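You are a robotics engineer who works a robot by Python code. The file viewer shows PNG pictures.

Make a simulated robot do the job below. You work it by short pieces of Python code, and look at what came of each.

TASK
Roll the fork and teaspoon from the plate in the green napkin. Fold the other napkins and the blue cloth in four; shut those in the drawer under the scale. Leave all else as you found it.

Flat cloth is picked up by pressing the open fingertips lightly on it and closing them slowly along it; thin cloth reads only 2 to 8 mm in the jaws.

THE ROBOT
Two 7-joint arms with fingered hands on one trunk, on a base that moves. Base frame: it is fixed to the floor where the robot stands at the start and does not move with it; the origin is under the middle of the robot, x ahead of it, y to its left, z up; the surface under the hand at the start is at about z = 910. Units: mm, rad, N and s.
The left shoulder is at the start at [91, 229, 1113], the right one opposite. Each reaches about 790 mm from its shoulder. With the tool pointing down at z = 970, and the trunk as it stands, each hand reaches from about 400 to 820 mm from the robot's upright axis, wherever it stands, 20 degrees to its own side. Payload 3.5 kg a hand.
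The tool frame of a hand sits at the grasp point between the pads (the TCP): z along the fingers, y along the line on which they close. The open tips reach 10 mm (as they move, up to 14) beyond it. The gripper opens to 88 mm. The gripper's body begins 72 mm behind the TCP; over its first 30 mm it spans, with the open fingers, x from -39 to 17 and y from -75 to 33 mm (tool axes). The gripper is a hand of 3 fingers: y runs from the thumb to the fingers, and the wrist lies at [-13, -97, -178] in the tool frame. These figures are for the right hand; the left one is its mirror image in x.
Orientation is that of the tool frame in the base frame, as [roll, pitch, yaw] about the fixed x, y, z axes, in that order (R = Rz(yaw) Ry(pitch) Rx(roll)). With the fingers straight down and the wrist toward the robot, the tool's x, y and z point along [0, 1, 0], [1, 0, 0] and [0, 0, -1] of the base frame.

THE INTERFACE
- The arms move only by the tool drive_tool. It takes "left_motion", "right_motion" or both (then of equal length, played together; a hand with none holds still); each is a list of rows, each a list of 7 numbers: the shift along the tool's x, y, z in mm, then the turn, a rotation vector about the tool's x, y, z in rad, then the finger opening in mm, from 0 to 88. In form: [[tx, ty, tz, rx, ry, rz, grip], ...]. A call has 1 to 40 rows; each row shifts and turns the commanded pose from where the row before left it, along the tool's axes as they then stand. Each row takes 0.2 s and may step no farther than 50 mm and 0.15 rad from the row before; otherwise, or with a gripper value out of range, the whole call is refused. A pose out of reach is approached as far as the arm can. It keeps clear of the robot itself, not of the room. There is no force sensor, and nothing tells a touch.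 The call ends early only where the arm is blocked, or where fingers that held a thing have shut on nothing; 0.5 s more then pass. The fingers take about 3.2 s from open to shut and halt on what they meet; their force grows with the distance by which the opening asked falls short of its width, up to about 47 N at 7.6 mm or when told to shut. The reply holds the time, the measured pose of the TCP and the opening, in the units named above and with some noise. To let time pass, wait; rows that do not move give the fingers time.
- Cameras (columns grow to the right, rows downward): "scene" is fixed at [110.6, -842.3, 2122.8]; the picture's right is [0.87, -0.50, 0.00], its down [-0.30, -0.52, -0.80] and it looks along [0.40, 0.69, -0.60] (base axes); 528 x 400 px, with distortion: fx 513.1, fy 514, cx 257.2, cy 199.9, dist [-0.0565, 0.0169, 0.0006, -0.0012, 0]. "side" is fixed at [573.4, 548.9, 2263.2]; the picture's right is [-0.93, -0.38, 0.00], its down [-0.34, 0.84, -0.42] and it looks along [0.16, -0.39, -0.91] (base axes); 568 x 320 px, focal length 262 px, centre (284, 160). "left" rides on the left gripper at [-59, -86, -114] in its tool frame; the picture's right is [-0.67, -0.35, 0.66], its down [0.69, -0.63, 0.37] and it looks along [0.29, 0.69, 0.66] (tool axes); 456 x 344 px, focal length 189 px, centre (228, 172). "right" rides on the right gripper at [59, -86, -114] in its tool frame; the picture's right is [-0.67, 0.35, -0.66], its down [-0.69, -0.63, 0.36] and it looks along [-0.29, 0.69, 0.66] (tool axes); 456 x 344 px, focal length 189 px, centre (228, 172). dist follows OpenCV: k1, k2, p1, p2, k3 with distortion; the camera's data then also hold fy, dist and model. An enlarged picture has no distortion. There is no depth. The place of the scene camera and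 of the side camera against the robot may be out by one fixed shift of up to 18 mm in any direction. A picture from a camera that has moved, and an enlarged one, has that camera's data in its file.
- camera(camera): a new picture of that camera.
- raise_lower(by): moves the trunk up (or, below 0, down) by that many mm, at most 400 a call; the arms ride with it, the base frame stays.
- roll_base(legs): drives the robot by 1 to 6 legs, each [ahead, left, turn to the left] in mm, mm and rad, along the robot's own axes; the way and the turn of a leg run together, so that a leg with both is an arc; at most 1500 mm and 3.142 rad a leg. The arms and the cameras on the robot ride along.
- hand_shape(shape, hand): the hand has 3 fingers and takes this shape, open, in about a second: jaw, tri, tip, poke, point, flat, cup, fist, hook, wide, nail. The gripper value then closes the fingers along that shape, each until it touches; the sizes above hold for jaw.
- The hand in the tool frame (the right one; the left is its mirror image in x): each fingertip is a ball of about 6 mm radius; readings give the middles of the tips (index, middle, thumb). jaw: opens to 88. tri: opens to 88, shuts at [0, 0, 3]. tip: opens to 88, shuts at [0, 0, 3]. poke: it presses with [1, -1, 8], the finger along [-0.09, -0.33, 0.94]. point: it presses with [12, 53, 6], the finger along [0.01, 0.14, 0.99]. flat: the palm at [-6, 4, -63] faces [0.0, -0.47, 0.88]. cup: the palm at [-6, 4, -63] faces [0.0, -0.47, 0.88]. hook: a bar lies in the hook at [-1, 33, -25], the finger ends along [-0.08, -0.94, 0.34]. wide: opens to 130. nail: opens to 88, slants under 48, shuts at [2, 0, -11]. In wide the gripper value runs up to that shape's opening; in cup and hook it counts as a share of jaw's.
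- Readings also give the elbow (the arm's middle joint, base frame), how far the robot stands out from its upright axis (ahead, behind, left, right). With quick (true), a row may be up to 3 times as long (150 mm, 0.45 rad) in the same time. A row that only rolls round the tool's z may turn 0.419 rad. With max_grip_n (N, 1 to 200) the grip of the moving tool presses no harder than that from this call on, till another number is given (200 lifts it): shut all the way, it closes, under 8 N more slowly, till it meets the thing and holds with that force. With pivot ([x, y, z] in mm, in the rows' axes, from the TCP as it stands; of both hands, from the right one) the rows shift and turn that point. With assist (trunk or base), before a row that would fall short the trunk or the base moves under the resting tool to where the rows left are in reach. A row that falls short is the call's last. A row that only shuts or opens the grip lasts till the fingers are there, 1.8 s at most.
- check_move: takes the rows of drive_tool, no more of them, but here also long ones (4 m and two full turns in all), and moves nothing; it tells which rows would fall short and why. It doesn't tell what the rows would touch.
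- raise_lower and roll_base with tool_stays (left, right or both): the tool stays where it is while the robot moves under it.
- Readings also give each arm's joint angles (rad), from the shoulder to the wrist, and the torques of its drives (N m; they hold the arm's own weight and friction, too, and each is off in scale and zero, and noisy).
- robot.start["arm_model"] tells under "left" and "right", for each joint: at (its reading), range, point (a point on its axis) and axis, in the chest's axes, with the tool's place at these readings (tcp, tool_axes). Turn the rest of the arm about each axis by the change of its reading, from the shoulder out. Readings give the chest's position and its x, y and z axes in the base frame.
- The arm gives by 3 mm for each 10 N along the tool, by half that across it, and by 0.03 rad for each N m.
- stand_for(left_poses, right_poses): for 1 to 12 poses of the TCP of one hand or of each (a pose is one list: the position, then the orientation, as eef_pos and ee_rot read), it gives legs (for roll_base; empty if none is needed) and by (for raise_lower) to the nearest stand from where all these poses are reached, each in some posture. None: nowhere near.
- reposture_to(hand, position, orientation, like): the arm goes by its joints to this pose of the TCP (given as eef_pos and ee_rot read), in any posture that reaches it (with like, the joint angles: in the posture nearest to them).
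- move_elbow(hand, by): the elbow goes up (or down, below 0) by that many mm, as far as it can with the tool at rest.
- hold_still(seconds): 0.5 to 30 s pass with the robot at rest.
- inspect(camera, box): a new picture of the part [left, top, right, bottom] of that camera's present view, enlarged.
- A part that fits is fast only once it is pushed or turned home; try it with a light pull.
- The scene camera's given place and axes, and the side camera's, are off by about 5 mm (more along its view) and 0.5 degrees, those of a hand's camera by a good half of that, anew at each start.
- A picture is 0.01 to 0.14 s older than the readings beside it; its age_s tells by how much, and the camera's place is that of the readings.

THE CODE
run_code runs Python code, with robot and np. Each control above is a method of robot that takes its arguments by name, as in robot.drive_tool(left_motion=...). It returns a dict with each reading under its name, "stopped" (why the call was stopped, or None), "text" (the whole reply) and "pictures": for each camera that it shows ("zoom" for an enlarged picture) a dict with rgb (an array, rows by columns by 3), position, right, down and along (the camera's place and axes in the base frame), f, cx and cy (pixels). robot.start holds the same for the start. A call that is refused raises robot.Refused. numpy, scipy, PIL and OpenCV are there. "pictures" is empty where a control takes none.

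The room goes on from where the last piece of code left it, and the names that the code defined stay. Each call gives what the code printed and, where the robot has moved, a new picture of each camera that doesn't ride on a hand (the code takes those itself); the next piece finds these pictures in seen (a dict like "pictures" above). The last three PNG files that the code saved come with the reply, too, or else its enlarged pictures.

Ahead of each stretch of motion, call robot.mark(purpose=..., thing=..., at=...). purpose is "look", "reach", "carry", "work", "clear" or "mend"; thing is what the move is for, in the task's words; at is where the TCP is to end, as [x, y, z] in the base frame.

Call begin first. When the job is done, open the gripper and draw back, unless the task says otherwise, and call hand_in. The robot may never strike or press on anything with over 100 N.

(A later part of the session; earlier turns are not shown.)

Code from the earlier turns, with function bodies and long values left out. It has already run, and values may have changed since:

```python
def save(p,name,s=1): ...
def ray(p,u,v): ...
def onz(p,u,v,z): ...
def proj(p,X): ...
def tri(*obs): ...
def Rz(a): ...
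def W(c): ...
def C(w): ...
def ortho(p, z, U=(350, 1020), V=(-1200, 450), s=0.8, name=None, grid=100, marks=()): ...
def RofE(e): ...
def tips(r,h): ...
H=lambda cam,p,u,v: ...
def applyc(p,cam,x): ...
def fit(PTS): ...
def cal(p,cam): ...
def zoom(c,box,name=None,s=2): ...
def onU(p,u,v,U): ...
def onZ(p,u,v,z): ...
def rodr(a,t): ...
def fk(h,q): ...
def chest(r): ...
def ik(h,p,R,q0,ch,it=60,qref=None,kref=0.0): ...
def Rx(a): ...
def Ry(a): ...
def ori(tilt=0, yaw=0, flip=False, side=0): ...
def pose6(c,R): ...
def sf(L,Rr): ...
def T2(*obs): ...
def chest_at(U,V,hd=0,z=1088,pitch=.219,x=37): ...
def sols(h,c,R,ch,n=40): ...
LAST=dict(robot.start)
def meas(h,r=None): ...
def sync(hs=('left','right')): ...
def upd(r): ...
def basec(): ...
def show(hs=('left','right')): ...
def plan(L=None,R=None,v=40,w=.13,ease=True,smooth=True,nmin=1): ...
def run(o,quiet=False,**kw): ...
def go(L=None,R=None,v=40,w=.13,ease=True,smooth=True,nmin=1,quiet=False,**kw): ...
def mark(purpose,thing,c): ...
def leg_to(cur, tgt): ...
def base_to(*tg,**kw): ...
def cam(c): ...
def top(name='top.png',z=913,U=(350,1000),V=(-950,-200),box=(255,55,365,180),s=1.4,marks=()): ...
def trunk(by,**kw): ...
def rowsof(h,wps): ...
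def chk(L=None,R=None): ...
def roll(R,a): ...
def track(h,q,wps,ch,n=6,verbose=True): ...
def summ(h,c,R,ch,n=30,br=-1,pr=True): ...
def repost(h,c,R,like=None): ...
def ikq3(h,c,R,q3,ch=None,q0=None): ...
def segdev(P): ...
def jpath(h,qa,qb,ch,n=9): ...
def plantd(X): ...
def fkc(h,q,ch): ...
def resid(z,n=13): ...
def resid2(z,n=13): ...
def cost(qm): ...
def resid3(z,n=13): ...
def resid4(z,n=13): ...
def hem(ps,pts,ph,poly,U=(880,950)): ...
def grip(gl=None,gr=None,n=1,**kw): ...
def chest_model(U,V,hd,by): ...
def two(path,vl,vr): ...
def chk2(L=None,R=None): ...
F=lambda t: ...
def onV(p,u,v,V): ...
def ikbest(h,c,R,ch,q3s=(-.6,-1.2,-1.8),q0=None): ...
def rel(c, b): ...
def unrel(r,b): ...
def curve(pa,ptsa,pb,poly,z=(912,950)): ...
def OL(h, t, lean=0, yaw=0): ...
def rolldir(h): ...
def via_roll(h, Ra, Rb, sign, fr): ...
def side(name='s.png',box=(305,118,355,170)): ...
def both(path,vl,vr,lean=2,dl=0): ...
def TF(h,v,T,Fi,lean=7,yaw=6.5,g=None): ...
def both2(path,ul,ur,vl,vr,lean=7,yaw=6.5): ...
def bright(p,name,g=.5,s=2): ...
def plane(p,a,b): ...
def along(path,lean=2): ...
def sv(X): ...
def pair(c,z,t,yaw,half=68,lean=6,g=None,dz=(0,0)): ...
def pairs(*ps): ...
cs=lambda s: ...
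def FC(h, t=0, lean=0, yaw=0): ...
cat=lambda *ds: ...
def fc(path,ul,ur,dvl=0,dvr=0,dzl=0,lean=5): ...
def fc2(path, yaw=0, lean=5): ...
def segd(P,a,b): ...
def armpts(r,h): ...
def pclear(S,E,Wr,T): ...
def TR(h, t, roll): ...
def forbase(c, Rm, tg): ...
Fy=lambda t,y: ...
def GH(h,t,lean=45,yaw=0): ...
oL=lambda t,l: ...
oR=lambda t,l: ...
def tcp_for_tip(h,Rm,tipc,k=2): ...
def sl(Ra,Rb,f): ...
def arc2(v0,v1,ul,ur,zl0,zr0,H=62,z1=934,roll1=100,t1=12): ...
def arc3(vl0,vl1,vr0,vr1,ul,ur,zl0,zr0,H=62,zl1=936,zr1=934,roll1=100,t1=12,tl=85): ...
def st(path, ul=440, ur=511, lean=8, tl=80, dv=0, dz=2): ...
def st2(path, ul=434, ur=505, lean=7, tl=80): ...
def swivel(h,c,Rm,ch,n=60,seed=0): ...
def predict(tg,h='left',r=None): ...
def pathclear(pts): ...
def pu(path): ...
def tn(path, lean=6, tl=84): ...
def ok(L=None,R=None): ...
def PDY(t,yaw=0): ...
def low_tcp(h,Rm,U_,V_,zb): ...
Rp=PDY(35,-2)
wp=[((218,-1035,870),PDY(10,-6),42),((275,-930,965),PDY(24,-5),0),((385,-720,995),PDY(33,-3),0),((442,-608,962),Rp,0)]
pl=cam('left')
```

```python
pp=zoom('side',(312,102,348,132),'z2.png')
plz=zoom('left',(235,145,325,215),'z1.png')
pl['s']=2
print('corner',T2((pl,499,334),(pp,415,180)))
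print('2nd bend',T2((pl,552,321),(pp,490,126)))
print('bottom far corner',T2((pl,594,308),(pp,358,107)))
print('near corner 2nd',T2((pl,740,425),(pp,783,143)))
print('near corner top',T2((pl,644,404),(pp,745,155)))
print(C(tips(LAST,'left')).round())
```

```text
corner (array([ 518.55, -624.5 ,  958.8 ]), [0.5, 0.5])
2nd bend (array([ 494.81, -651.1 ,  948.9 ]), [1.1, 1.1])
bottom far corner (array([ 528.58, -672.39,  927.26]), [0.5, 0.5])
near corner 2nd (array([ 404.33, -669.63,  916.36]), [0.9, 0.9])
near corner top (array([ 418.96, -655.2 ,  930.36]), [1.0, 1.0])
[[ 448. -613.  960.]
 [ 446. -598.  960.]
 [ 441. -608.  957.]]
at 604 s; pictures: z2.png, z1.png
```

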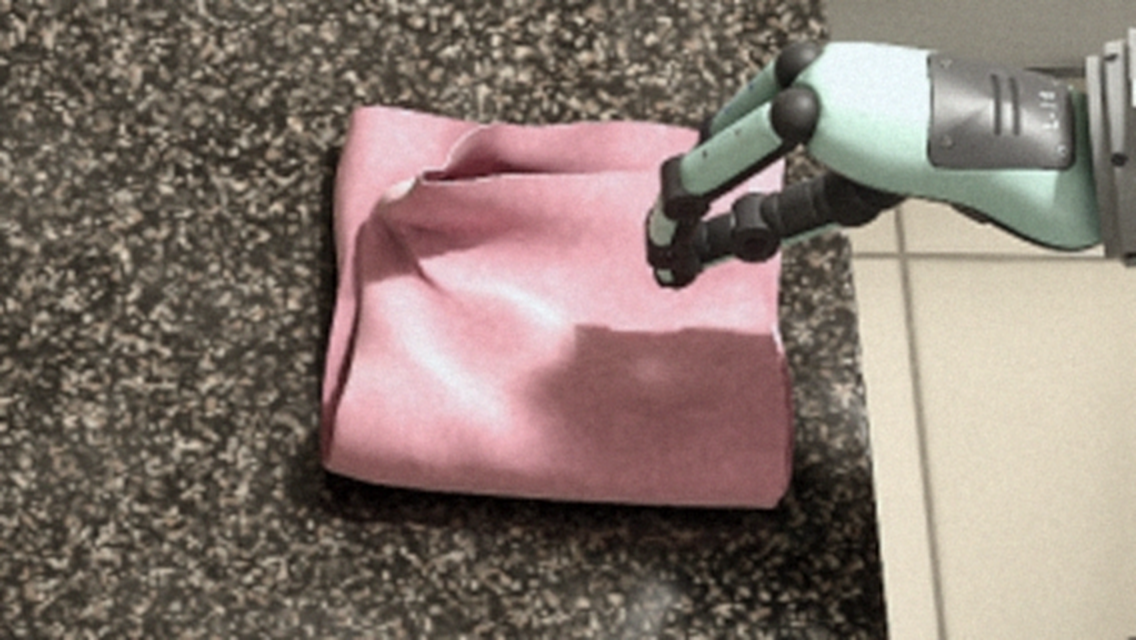

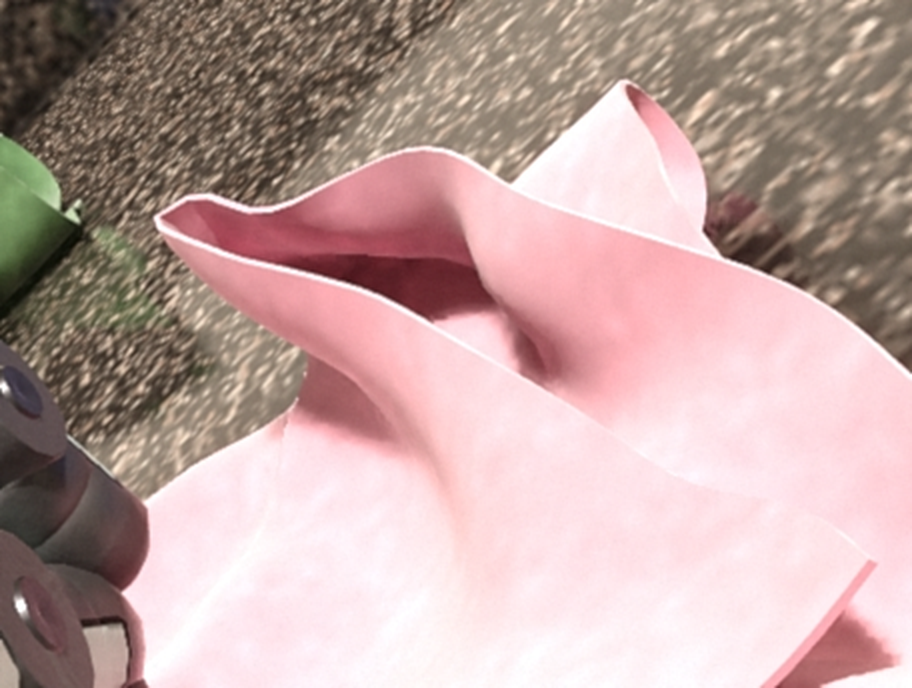

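```python
mark('work','pink napkin',(514,-662,924))
go(L=[((485,-598,956),Rp,0),((508,-602,951),Rp,0),((511,-628,950),Rp,0),((513,-648,942),Rp,0),((514,-659,931),Rp,0),((514,-662,924),Rp,0)],v=13)
pl=cam('left'); save(pl,'l0.png',2)
mark('reach','pink napkin',(445,-610,952))
go(L=[((512,-662,945),Rp,0),((480,-640,958),Rp,0),((445,-610,952),Rp,0)],v=22)
pl=cam('left'); save(pl,'l.png',2)
pp=zoom('side',(312,102,348,132),'z2.png')
```

```text
t 607.2 stopped None base [-166.1  -839.13    0.  ] chest [-165.55 -841.05 1188.7 ] pitch 0.098
  left [ 514.67 -661.54  924.  ] off [ 0.67  0.46 -0.  ] ang 0.003 g 0.0 q [ 1.38  0.84 -1.68  1.45  0.17 -0.96  2.25] elb [ 158. -464. 1160.]
t 608.9 stopped None base [-166.1  -839.13    0.  ] chest [-165.62 -840.38 1188.5 ] pitch 0.099
  left [ 445.41 -608.79  951.1 ] off [ 0.41  1.21 -0.9 ] ang 0.003 g 0.0 q [ 1.37  1.13 -1.7   1.84  0.16 -1.07  2.3 ] elb [ 111. -395. 1192.]
at 609 s; pictures: scene, side, l0.png, l.png, z2.png
```

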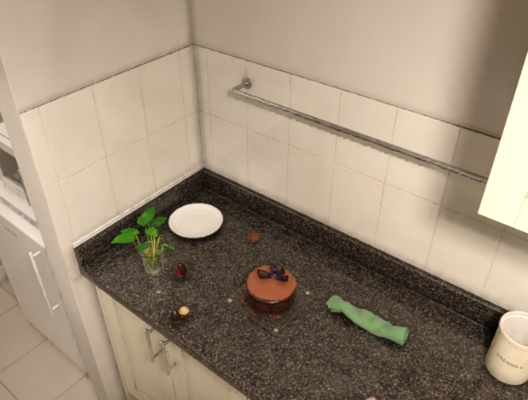

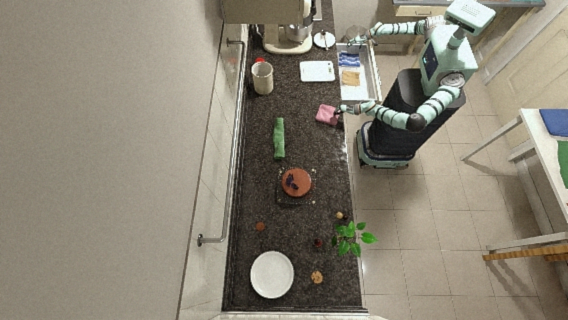

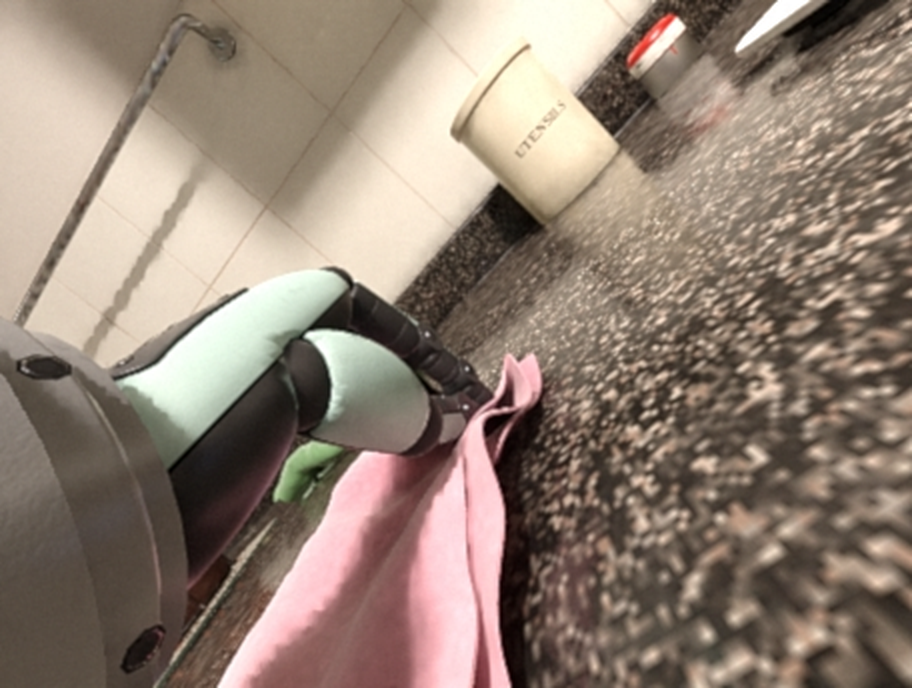

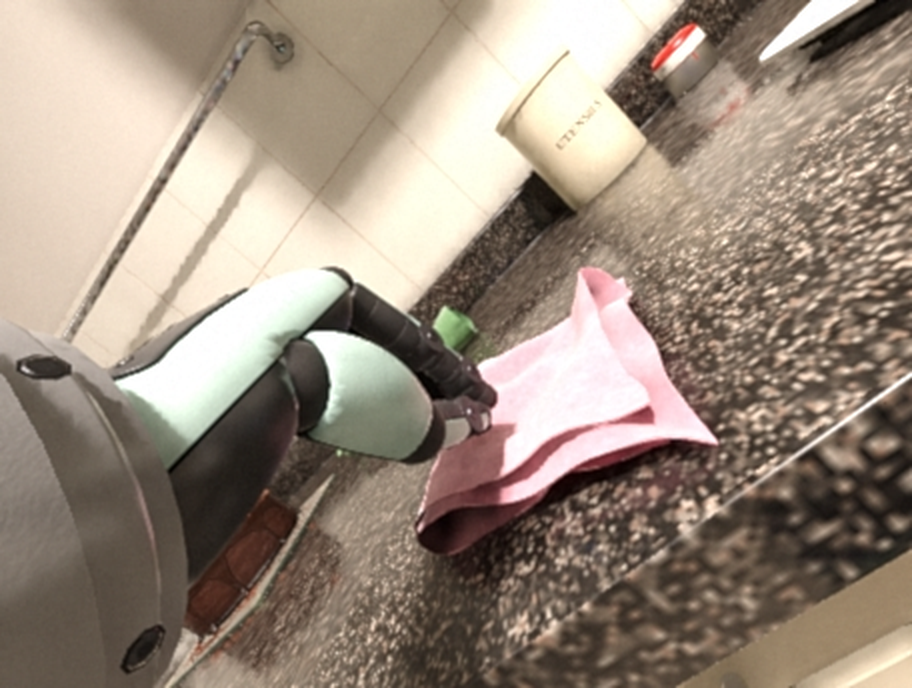

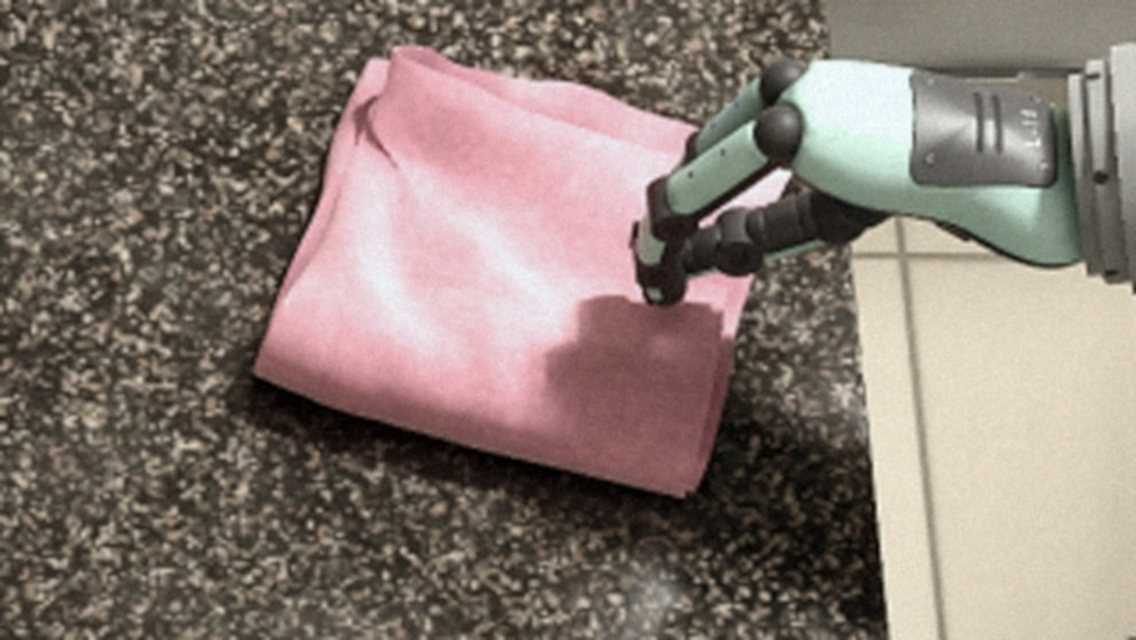

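```python
pl['s']=2
print('corner',T2((pl,583,268),(pp,392,47)))
print('near corner 2nd',T2((pl,718,445),(pp,800,163)))
print('spine near',T2((pl,445,553),(pp,690,497)))
p=top('top.png',z=918,U=(350,620),V=(-760,-470),box=(305,98,355,136),s=3)
plz=zoom('left',(200,190,370,290),'z1.png')
```

```text
corner (array([ 520.05, -683.58,  941.64]), [1.1, 1.1])
near corner 2nd (array([ 398.92, -663.75,  913.24]), [0.1, 0.1])
spine near (array([ 439.52, -550.57,  913.46]), [1.4, 1.4])
at 609 s; pictures: top.png, z1.png
```

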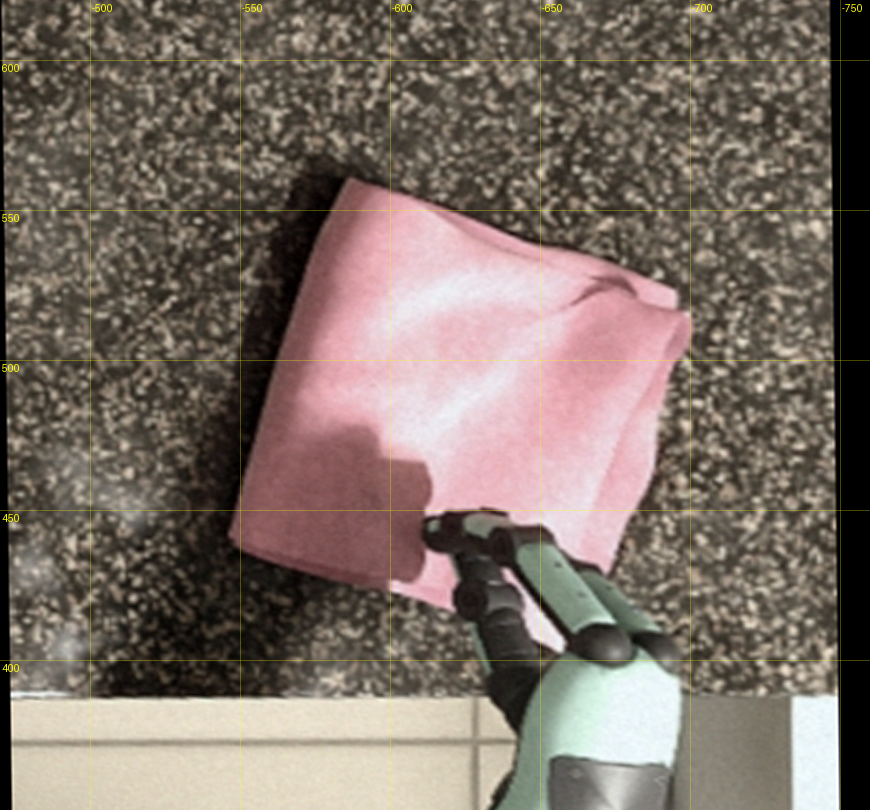

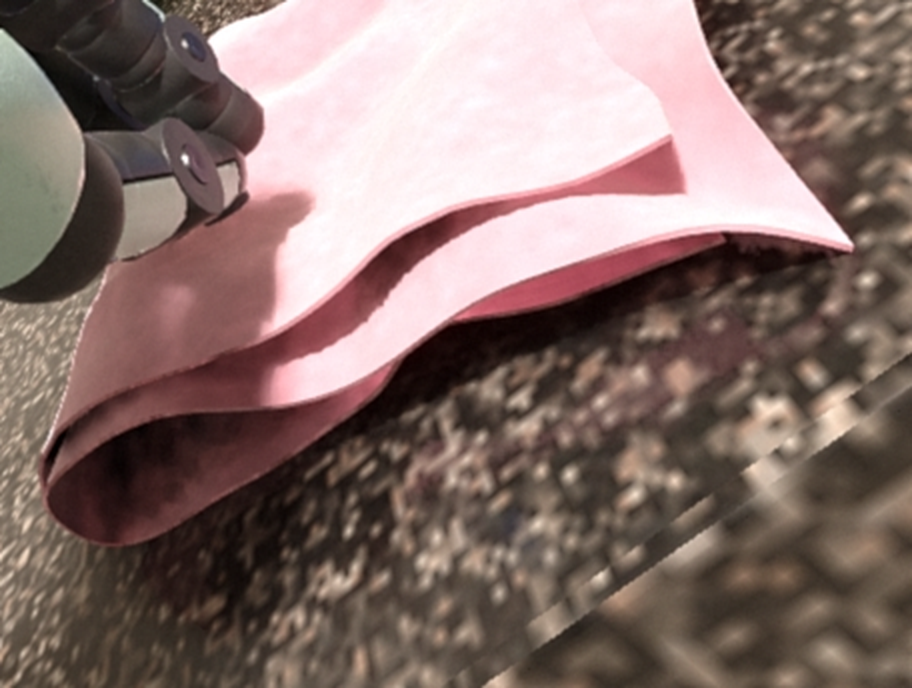

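```python
R0=PDY(35,-14); R1=PDY(35,4)
a=low_tcp('left',R0,470,-612,913.3); b=low_tcp('left',R1,402,-606,913.3)
print(a,b,ok(L=[(a+[0,0,14],R0,0),(a,R0,0),(b,R1,0)]))
mark('reach','pink napkin',a)
go(L=[(a+[-2,0,18],R0,0),(a,R0,0)],v=12)
mark('carry','pink napkin',b)
go(L=[(b,R1,0)],v=10)
pl=cam('left'); save(pl,'l.png',2)
p=top('top.png',z=918,U=(300,570),V=(-760,-470),box=(305,98,355,136),s=3)
```

```text
[ 464.09 -619.8   921.13] [ 398.79 -615.25  921.13] True
t 610.3 stopped None base [-166.19 -839.09    0.  ] chest [-166.31 -841.08 1188.8 ] pitch 0.098
  left [ 464.39 -619.33  922.6 ] off [0.29 0.47 1.47] ang 0.005 g 0.0 q [ 1.31  1.09 -1.7   1.65 -0.2  -0.72  2.34] elb [ 115. -400. 1173.]
t 612.4 stopped None base [-166.1  -839.13    0.  ] chest [-165.9  -841.13 1188.  ] pitch 0.099
  left [ 400.11 -614.8   922.8 ] off [1.32 0.44 1.67] ang 0.008 g 0.0 q [ 1.22  1.1  -1.61  1.97  0.22 -1.39  2.38] elb [ 103. -391. 1155.]
at 614 s; pictures: scene, side, l.png, top.png
```

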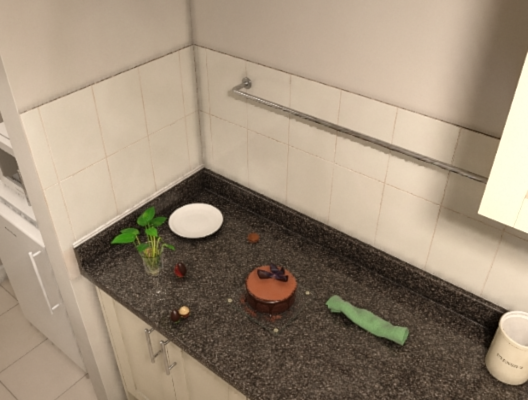

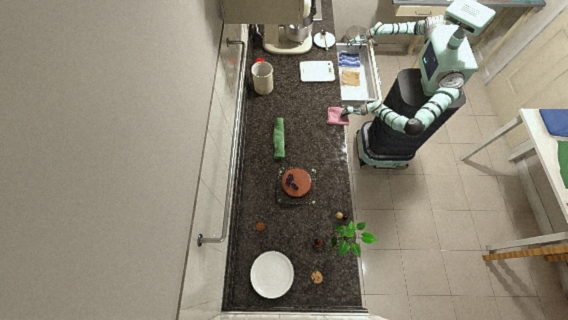

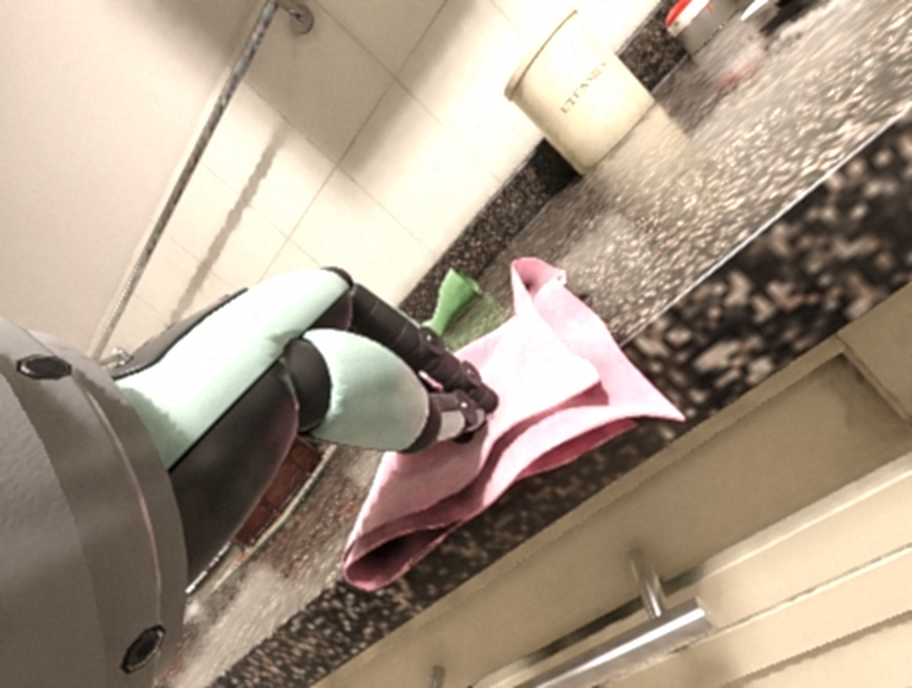

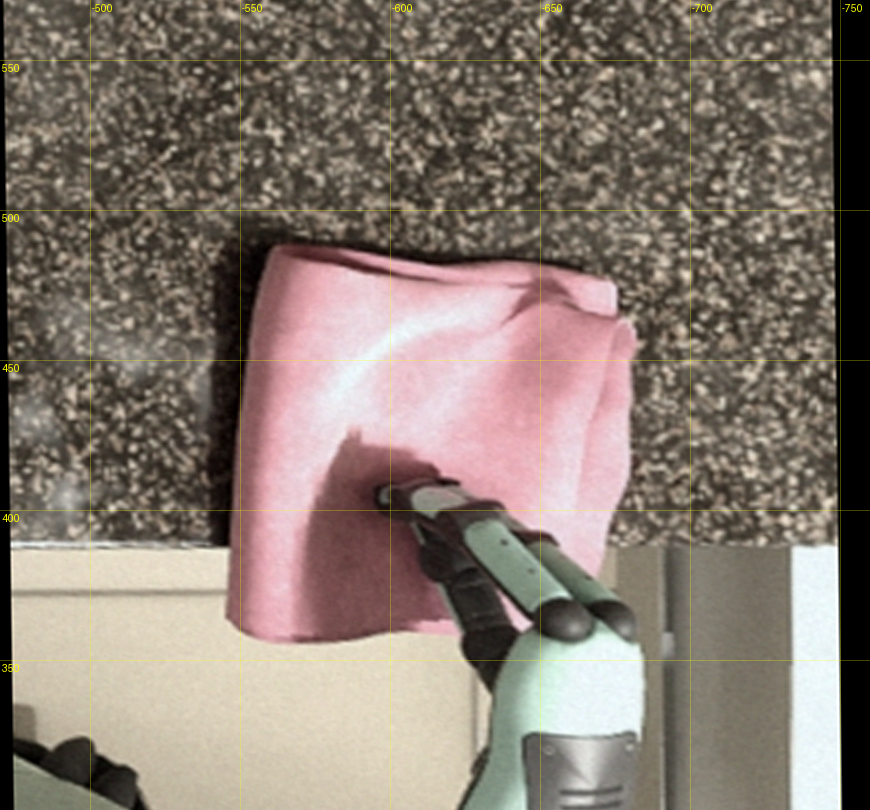

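```python
yw=0
wp=[((396,-614,948),PDY(40,3),20),((340,-612,952),PDY(62,1),48),((326,-610,922),PDY(80,yw),48)]
print(ok(L=wp+[((374,-610,917),PDY(80,yw),48)]))
mark('reach','pink napkin',(374,-610,917))
go(L=wp,v=24)
pl=cam('left'); save(pl,'l.png',2)
plz=zoom('left',(170,130,330,280),'z1.png')
p=top('top.png',z=918,U=(300,570),V=(-760,-470),box=(305,98,355,136),s=3)
print(C(tips(LAST,'left')).round())
```

```text
True
t 618.0 stopped None base [-166.1  -839.13    0.  ] chest [-165.54 -840.74 1188.2 ] pitch 0.099
  left [ 326.4  -609.74  920.6 ] off [ 0.4   0.26 -1.4 ] ang 0.006 g 49.3 q [ 0.71  0.95 -1.51  1.78 -0.71 -1.94  2.88] elb [  40. -392. 1035.]
[[ 336. -615.  950.]
 [ 334. -601.  949.]
 [ 324. -611.  890.]]
at 618 s; pictures: scene, side, l.png, z1.png, top.png
```

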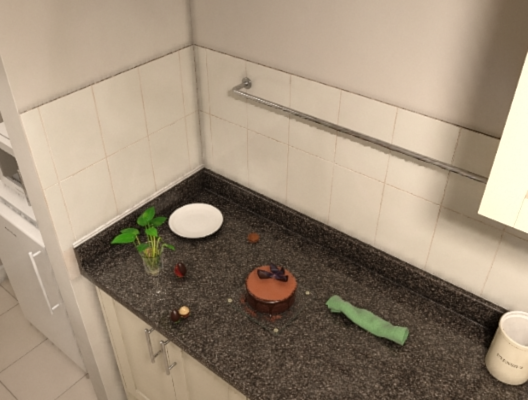

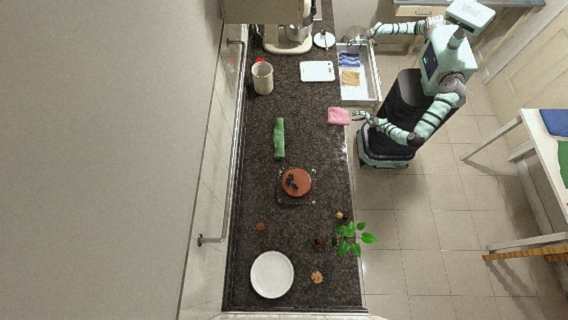

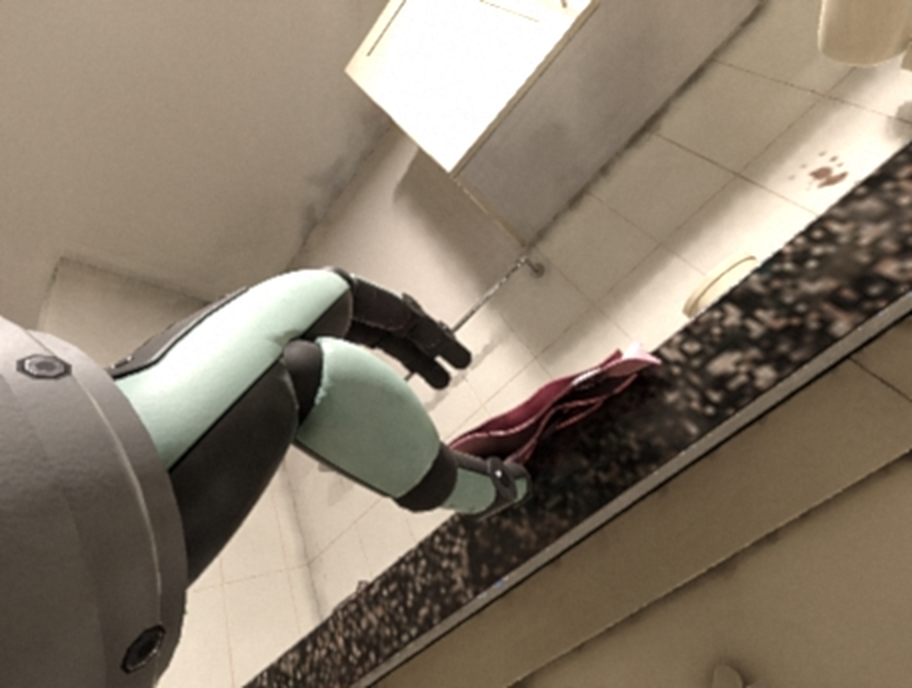

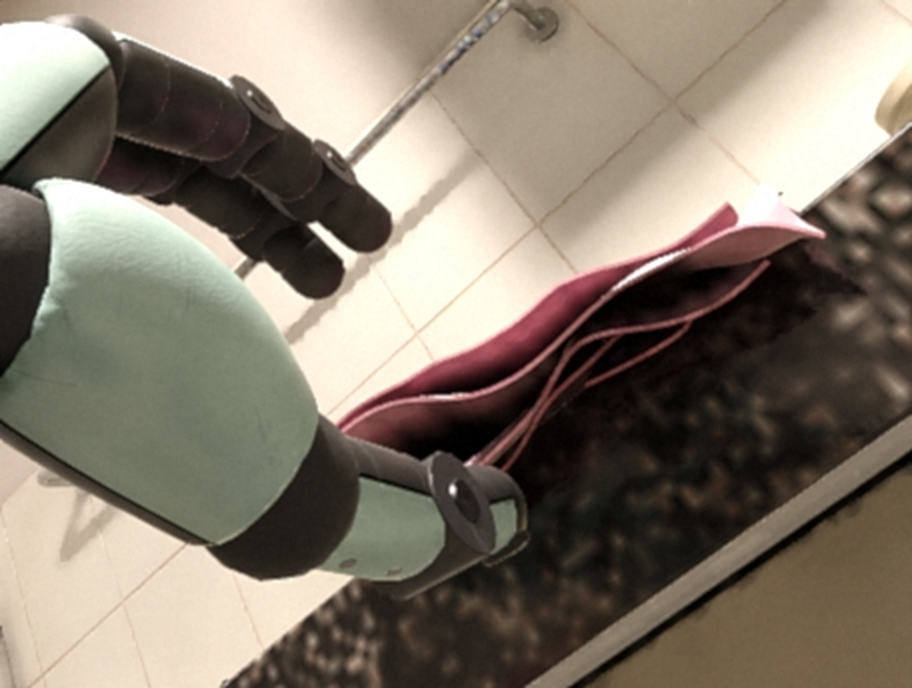

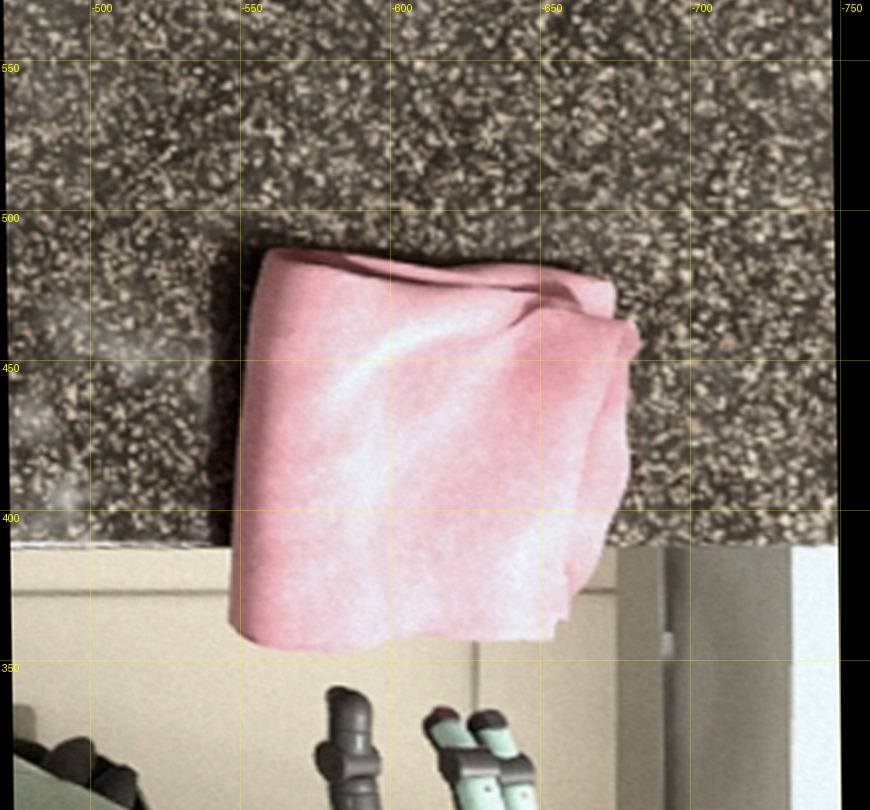

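```python
for n,(u,v) in dict(top=(430,368),l2=(440,398),l3=(490,465),l4=(508,470),l4b=(590,385),l4c=(690,325),c2=(822,237),c3=(768,263)).items(): print(n,onU(plz,u/2,v/2,359).round(),onU(plz,u/2,v/2,370).round())
plz2=zoom('left',(240,160,340,245),'z1.png')
pp=zoom('side',(318,102,354,132),'z2.png')
```

```text
top [ 359. -599.  927.] [ 370. -594.  932.]
l2 [ 359. -597.  921.] [ 370. -593.  925.]
l3 [ 359. -599.  904.] [ 370. -594.  907.]
l4 [ 359. -602.  901.] [ 370. -597.  904.]
l4b [ 359. -625.  903.] [ 370. -622.  907.]
l4c [ 359. -646.  900.] [ 370. -645.  903.]
c2 [ 359. -673.  898.] [ 370. -673.  901.]
c3 [ 359. -663.  900.] [ 370. -663.  903.]
at 618 s; pictures: z1.png, z2.png
```

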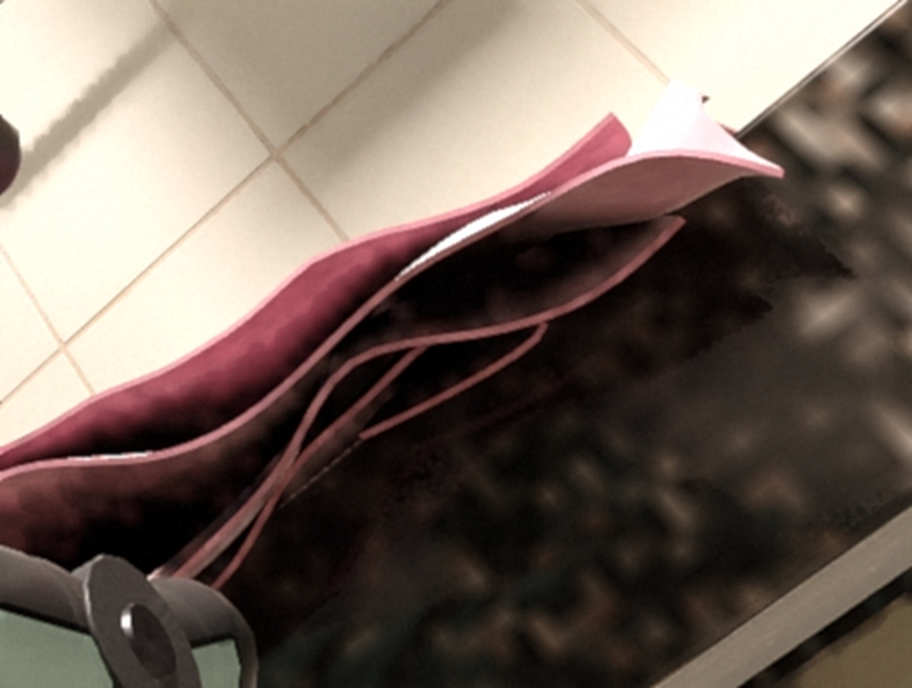

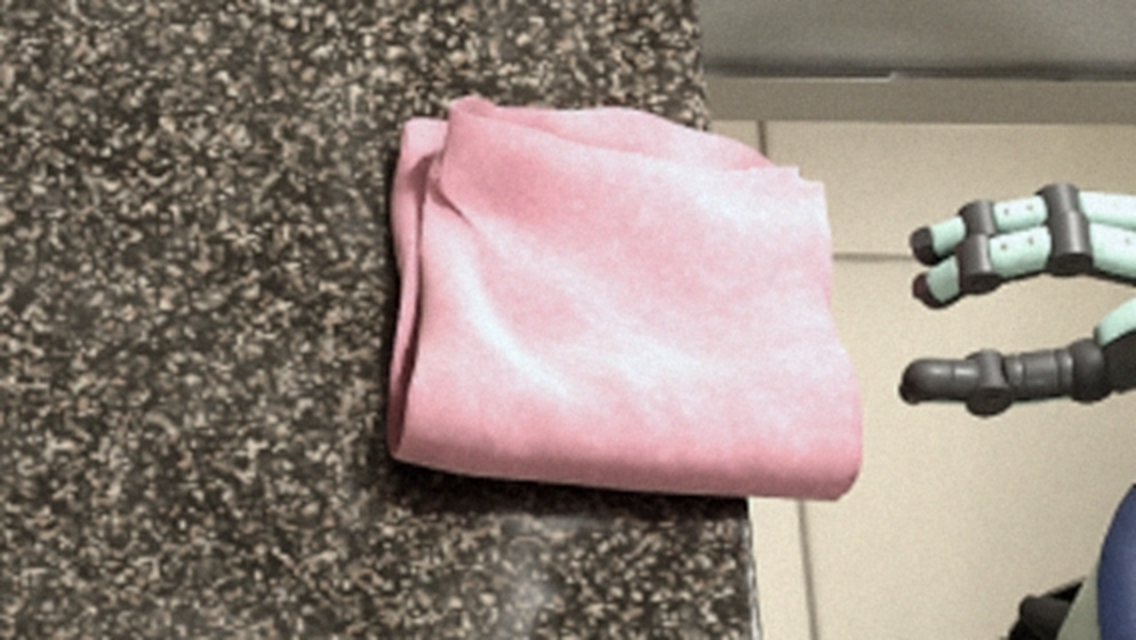

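```python
plz3=zoom('left',(248,185,318,238))
im=(255*(plz3['rgb']/255.)**0.45).astype(np.uint8); save(im,'z1.png',2)
```

```text
at 618 s; pictures: z1.png
```

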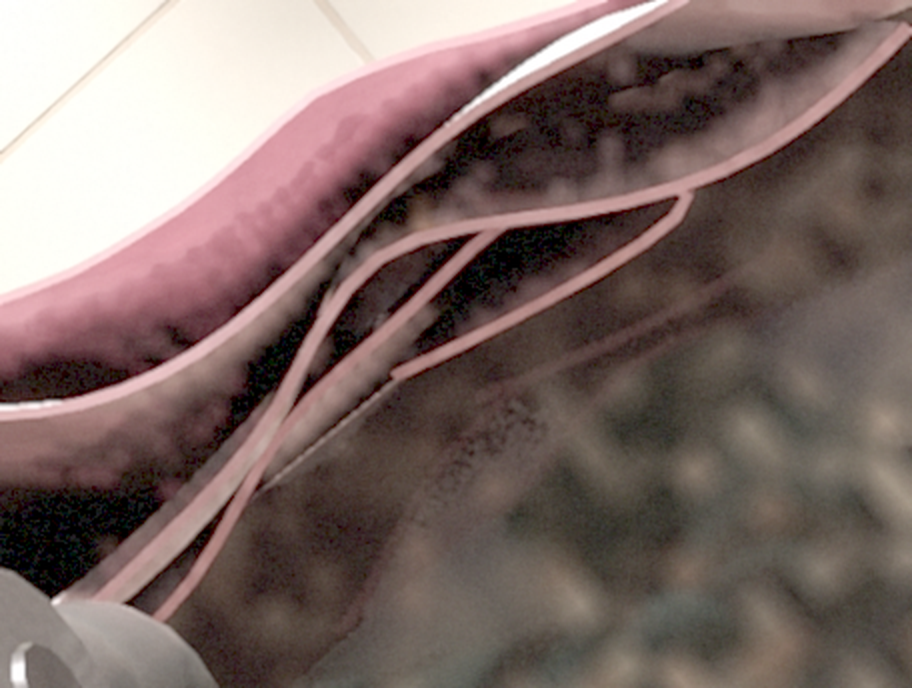

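```python
go(L=[((345,-600,914),PDY(80,0),48),((375,-598,914),PDY(80,0),48)],v=14)
print(C(tips(LAST,'left')).round())
pl=cam('left'); save(pl,'l.png',2)
plz4=zoom('left',(215,150,345,255))
im=(255*(plz4['rgb']/255.)**0.5).astype(np.uint8); save(im,'z1.png',2)
```

```text
t 619.5 stopped None base [-166.1  -839.13    0.  ] chest [-165.32 -840.71 1188.1 ] pitch 0.099
  left [ 375.9  -597.54  912.7 ] off [ 0.9   0.46 -1.3 ] ang 0.004 g 49.3 q [ 0.71  0.9  -1.4   1.6  -0.8  -1.75  2.89] elb [  46. -403. 1027.]
[[ 385. -603.  942.]
 [ 384. -589.  942.]
 [ 374. -598.  882.]]
at 619 s; pictures: scene, side, l.png, z1.png
```

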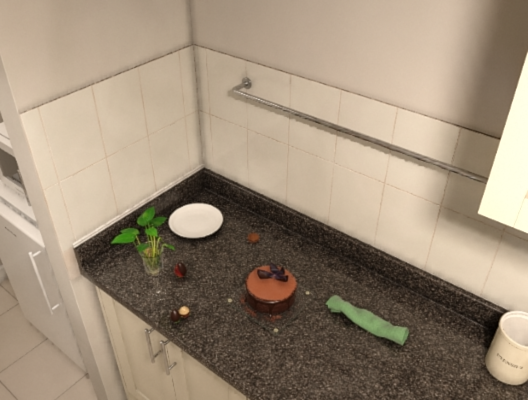

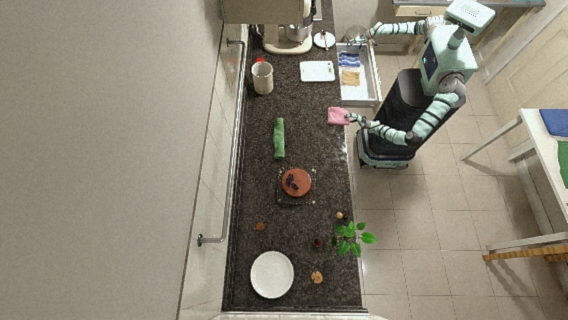

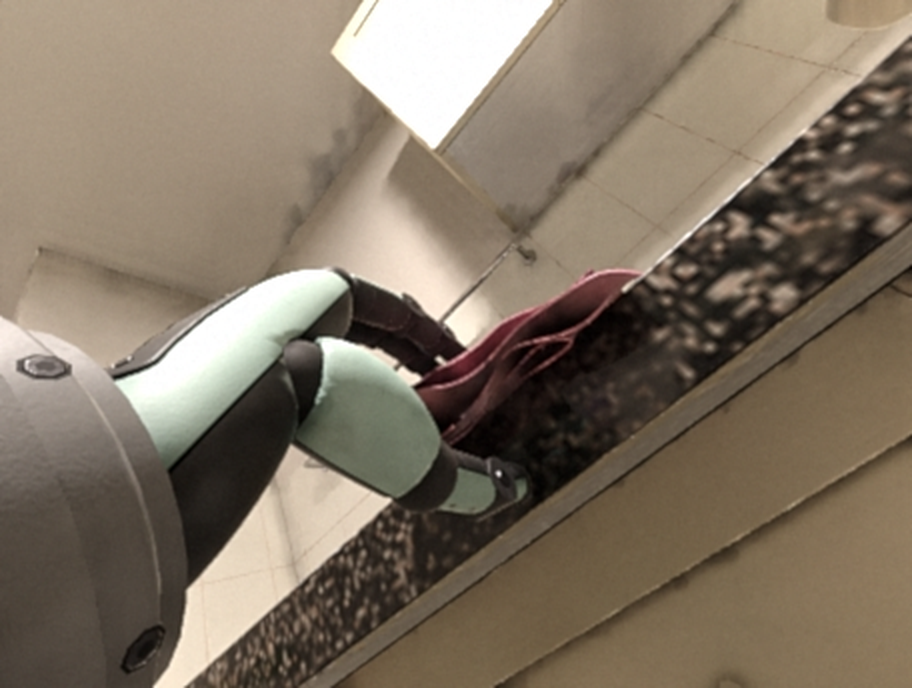

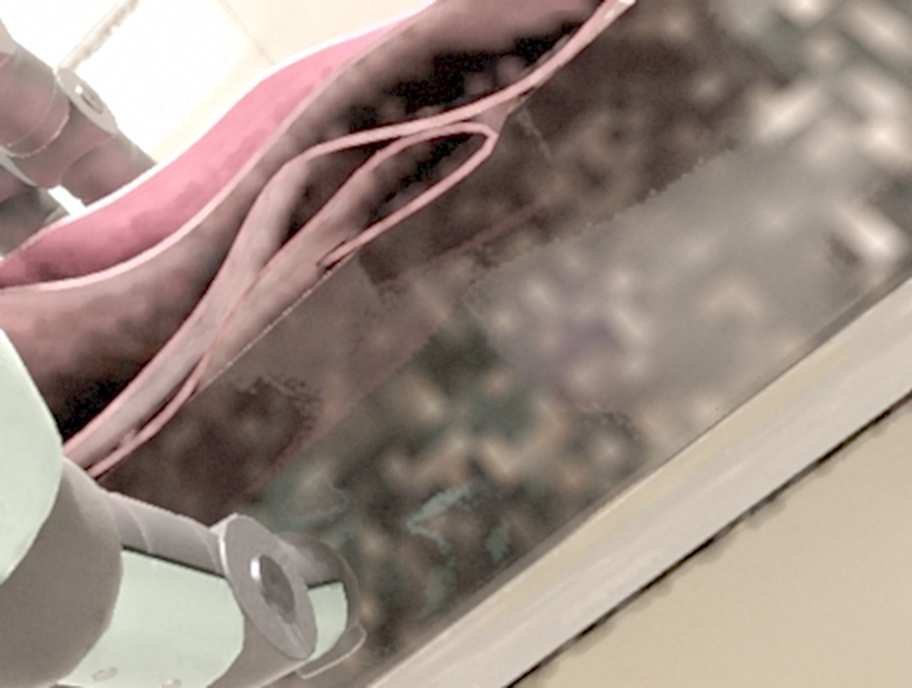

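```python
print('curl end',T2((plz3,395,375),(plz4,322,265)))
print('curl apex',T2((plz3,690,197),(plz4,495,138)))
def best(pa,ua,va,pb,poly):
    P=np.array(poly,float); out=[]
    for i in range(len(P)-1):
        for s in np.linspace(0,1,20):
            q=P[i]+(P[i+1]-P[i])*s; X,e=T2((pa,ua,va),(pb,q[0],q[1])); out.append((e[0],X,q))
    out.sort(key=lambda t:t[0]); return out[0]
L4=[(90,475),(150,430),(195,380),(220,330),(260,275),(320,215),(380,152),(450,128)]
for u,v in ((160,620),(215,550),(260,470),(300,410),(400,320),(490,237)):
    e,X,q=best(plz3,u,v,plz4,L4); print((u,v),round(e,2),X.round(),q.round())
```

```text
curl end (array([ 376.93, -619.55,  909.18]), [0.0, 0.0])
curl apex (array([ 373.61, -644.53,  904.92]), [0.4, 0.4])
(160, 620) 0.1 [ 364. -599.  902.] [164. 414.]
(215, 550) 0.0 [ 365. -604.  904.] [200. 369.]
(260, 470) 0.1 [ 366. -610.  907.] [228. 318.]
(300, 410) 0.0 [ 368. -615.  909.] [256. 281.]
(400, 320) 0.0 [ 367. -625.  909.] [317. 218.]
(490, 237) 0.1 [ 366. -634.  909.] [371. 162.]
at 619 s; pictures: none, as the robot has not moved
```

```python
go(L=[((375,-598,916),PDY(80,0),0)],nmin=1,max_grip_n=10)
grip(0,None,n=2,max_grip_n=10)
print(C(tips(LAST,'left')).round())
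pl=cam('left'); save(pl,'l.png',2)
plz4=zoom('left',(200,130,340,245))
im=(255*(plz4['rgb']/255.)**0.5).astype(np.uint8); save(im,'z1.png',2)
```

```text
t 620.1 stopped None base [-166.1  -839.13    0.  ] chest [-165.41 -840.68 1188.1 ] pitch 0.099
  left [ 376.12 -596.98  914.4 ] off [ 1.12  1.02 -1.6 ] ang 0.003 g 38.9 q [ 0.71  0.9  -1.4   1.6  -0.8  -1.74  2.89] elb [  47. -402. 1028.]
t 621.2 stopped None base [-166.1  -839.13    0.  ] chest [-165.5  -840.64 1188.1 ] pitch 0.099
  left [ 375.95 -597.13  914.7 ] off [ 0.95  0.87 -1.3 ] ang 0.004 g 0.3 q [ 0.71  0.9  -1.4   1.6  -0.8  -1.74  2.89] elb [  47. -402. 1028.]
[[ 381. -602.  919.]
 [ 380. -589.  920.]
 [ 377. -597.  904.]]
at 622 s; pictures: scene, side, l.png, z1.png
```

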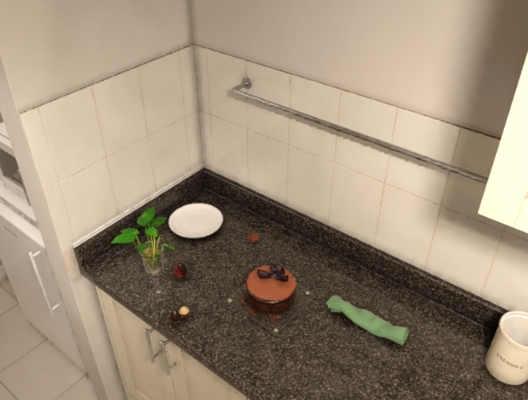

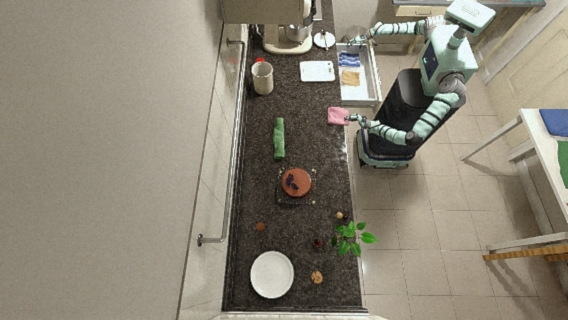

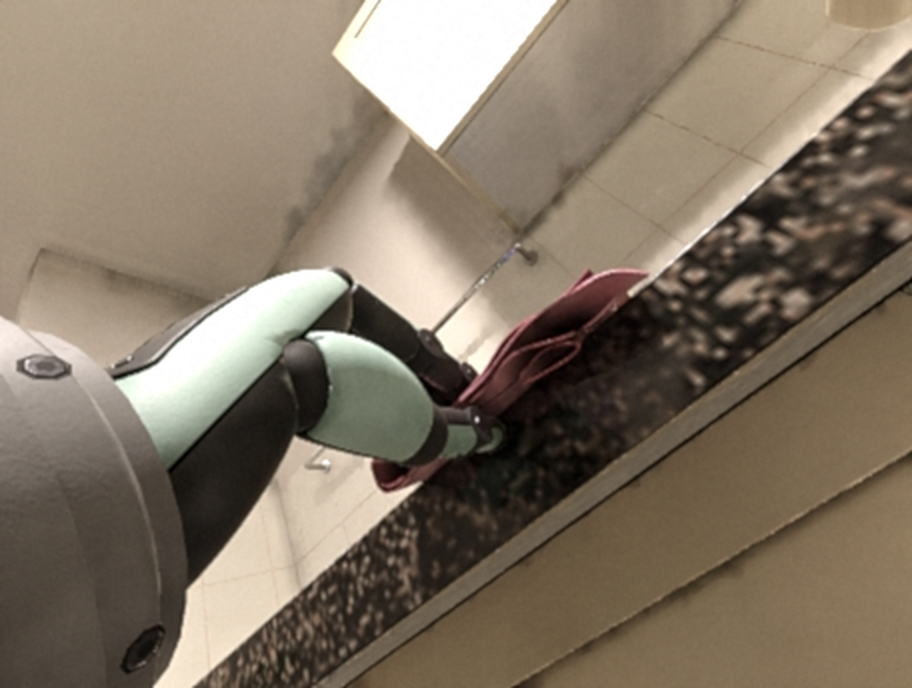

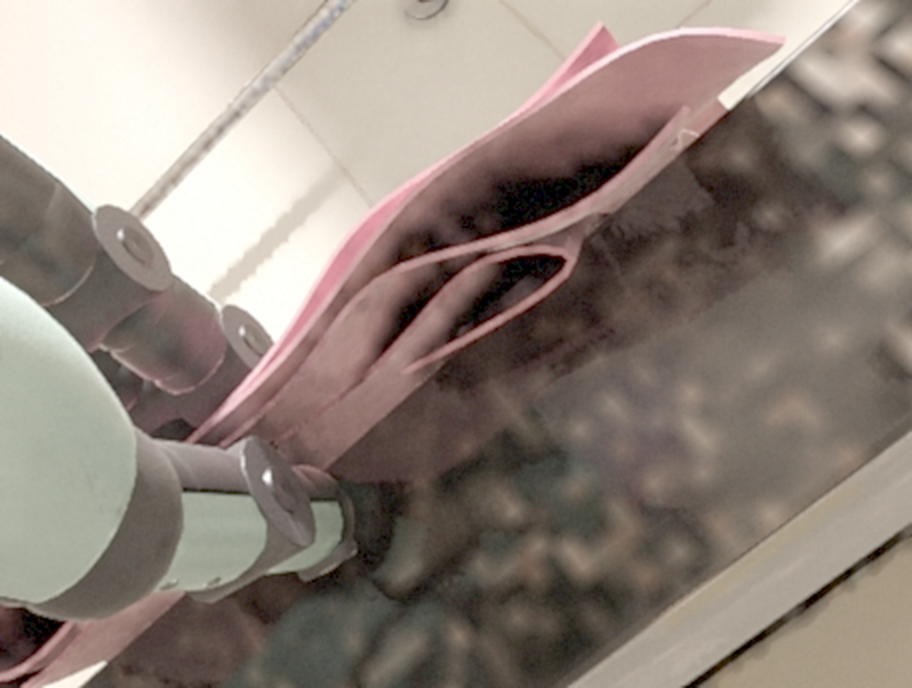

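```python
mark('carry','pink napkin',(378,-598,1040))
go(L=[((378,-598,955),PDY(67,0),0),((386,-598,1005),PDY(50,0),0),((378,-598,1040),PDY(36,0),0)],v=18)
pl=cam('left'); save(pl,'l.png',2)
plz4=zoom('left',(190,110,400,320))
im=(255*(plz4['rgb']/255.)**0.7).astype(np.uint8); save(im,'z1.png',2)
pp=zoom('side',(318,92,366,132),'z2.png')
```

```text
t 623.6 stopped None base [-166.19 -839.09    0.  ] chest [-164.89 -840.45 1185.4 ] pitch 0.102
  left [ 378.49 -596.39 1038.3 ] off [ 0.49  1.61 -1.7 ] ang 0.005 g 0.0 q [ 1.23  1.39 -1.33  2.24  0.43 -1.27  2.08] elb [  51. -346. 1206.]
at 625 s; pictures: scene, side, l.png, z1.png, z2.png
```

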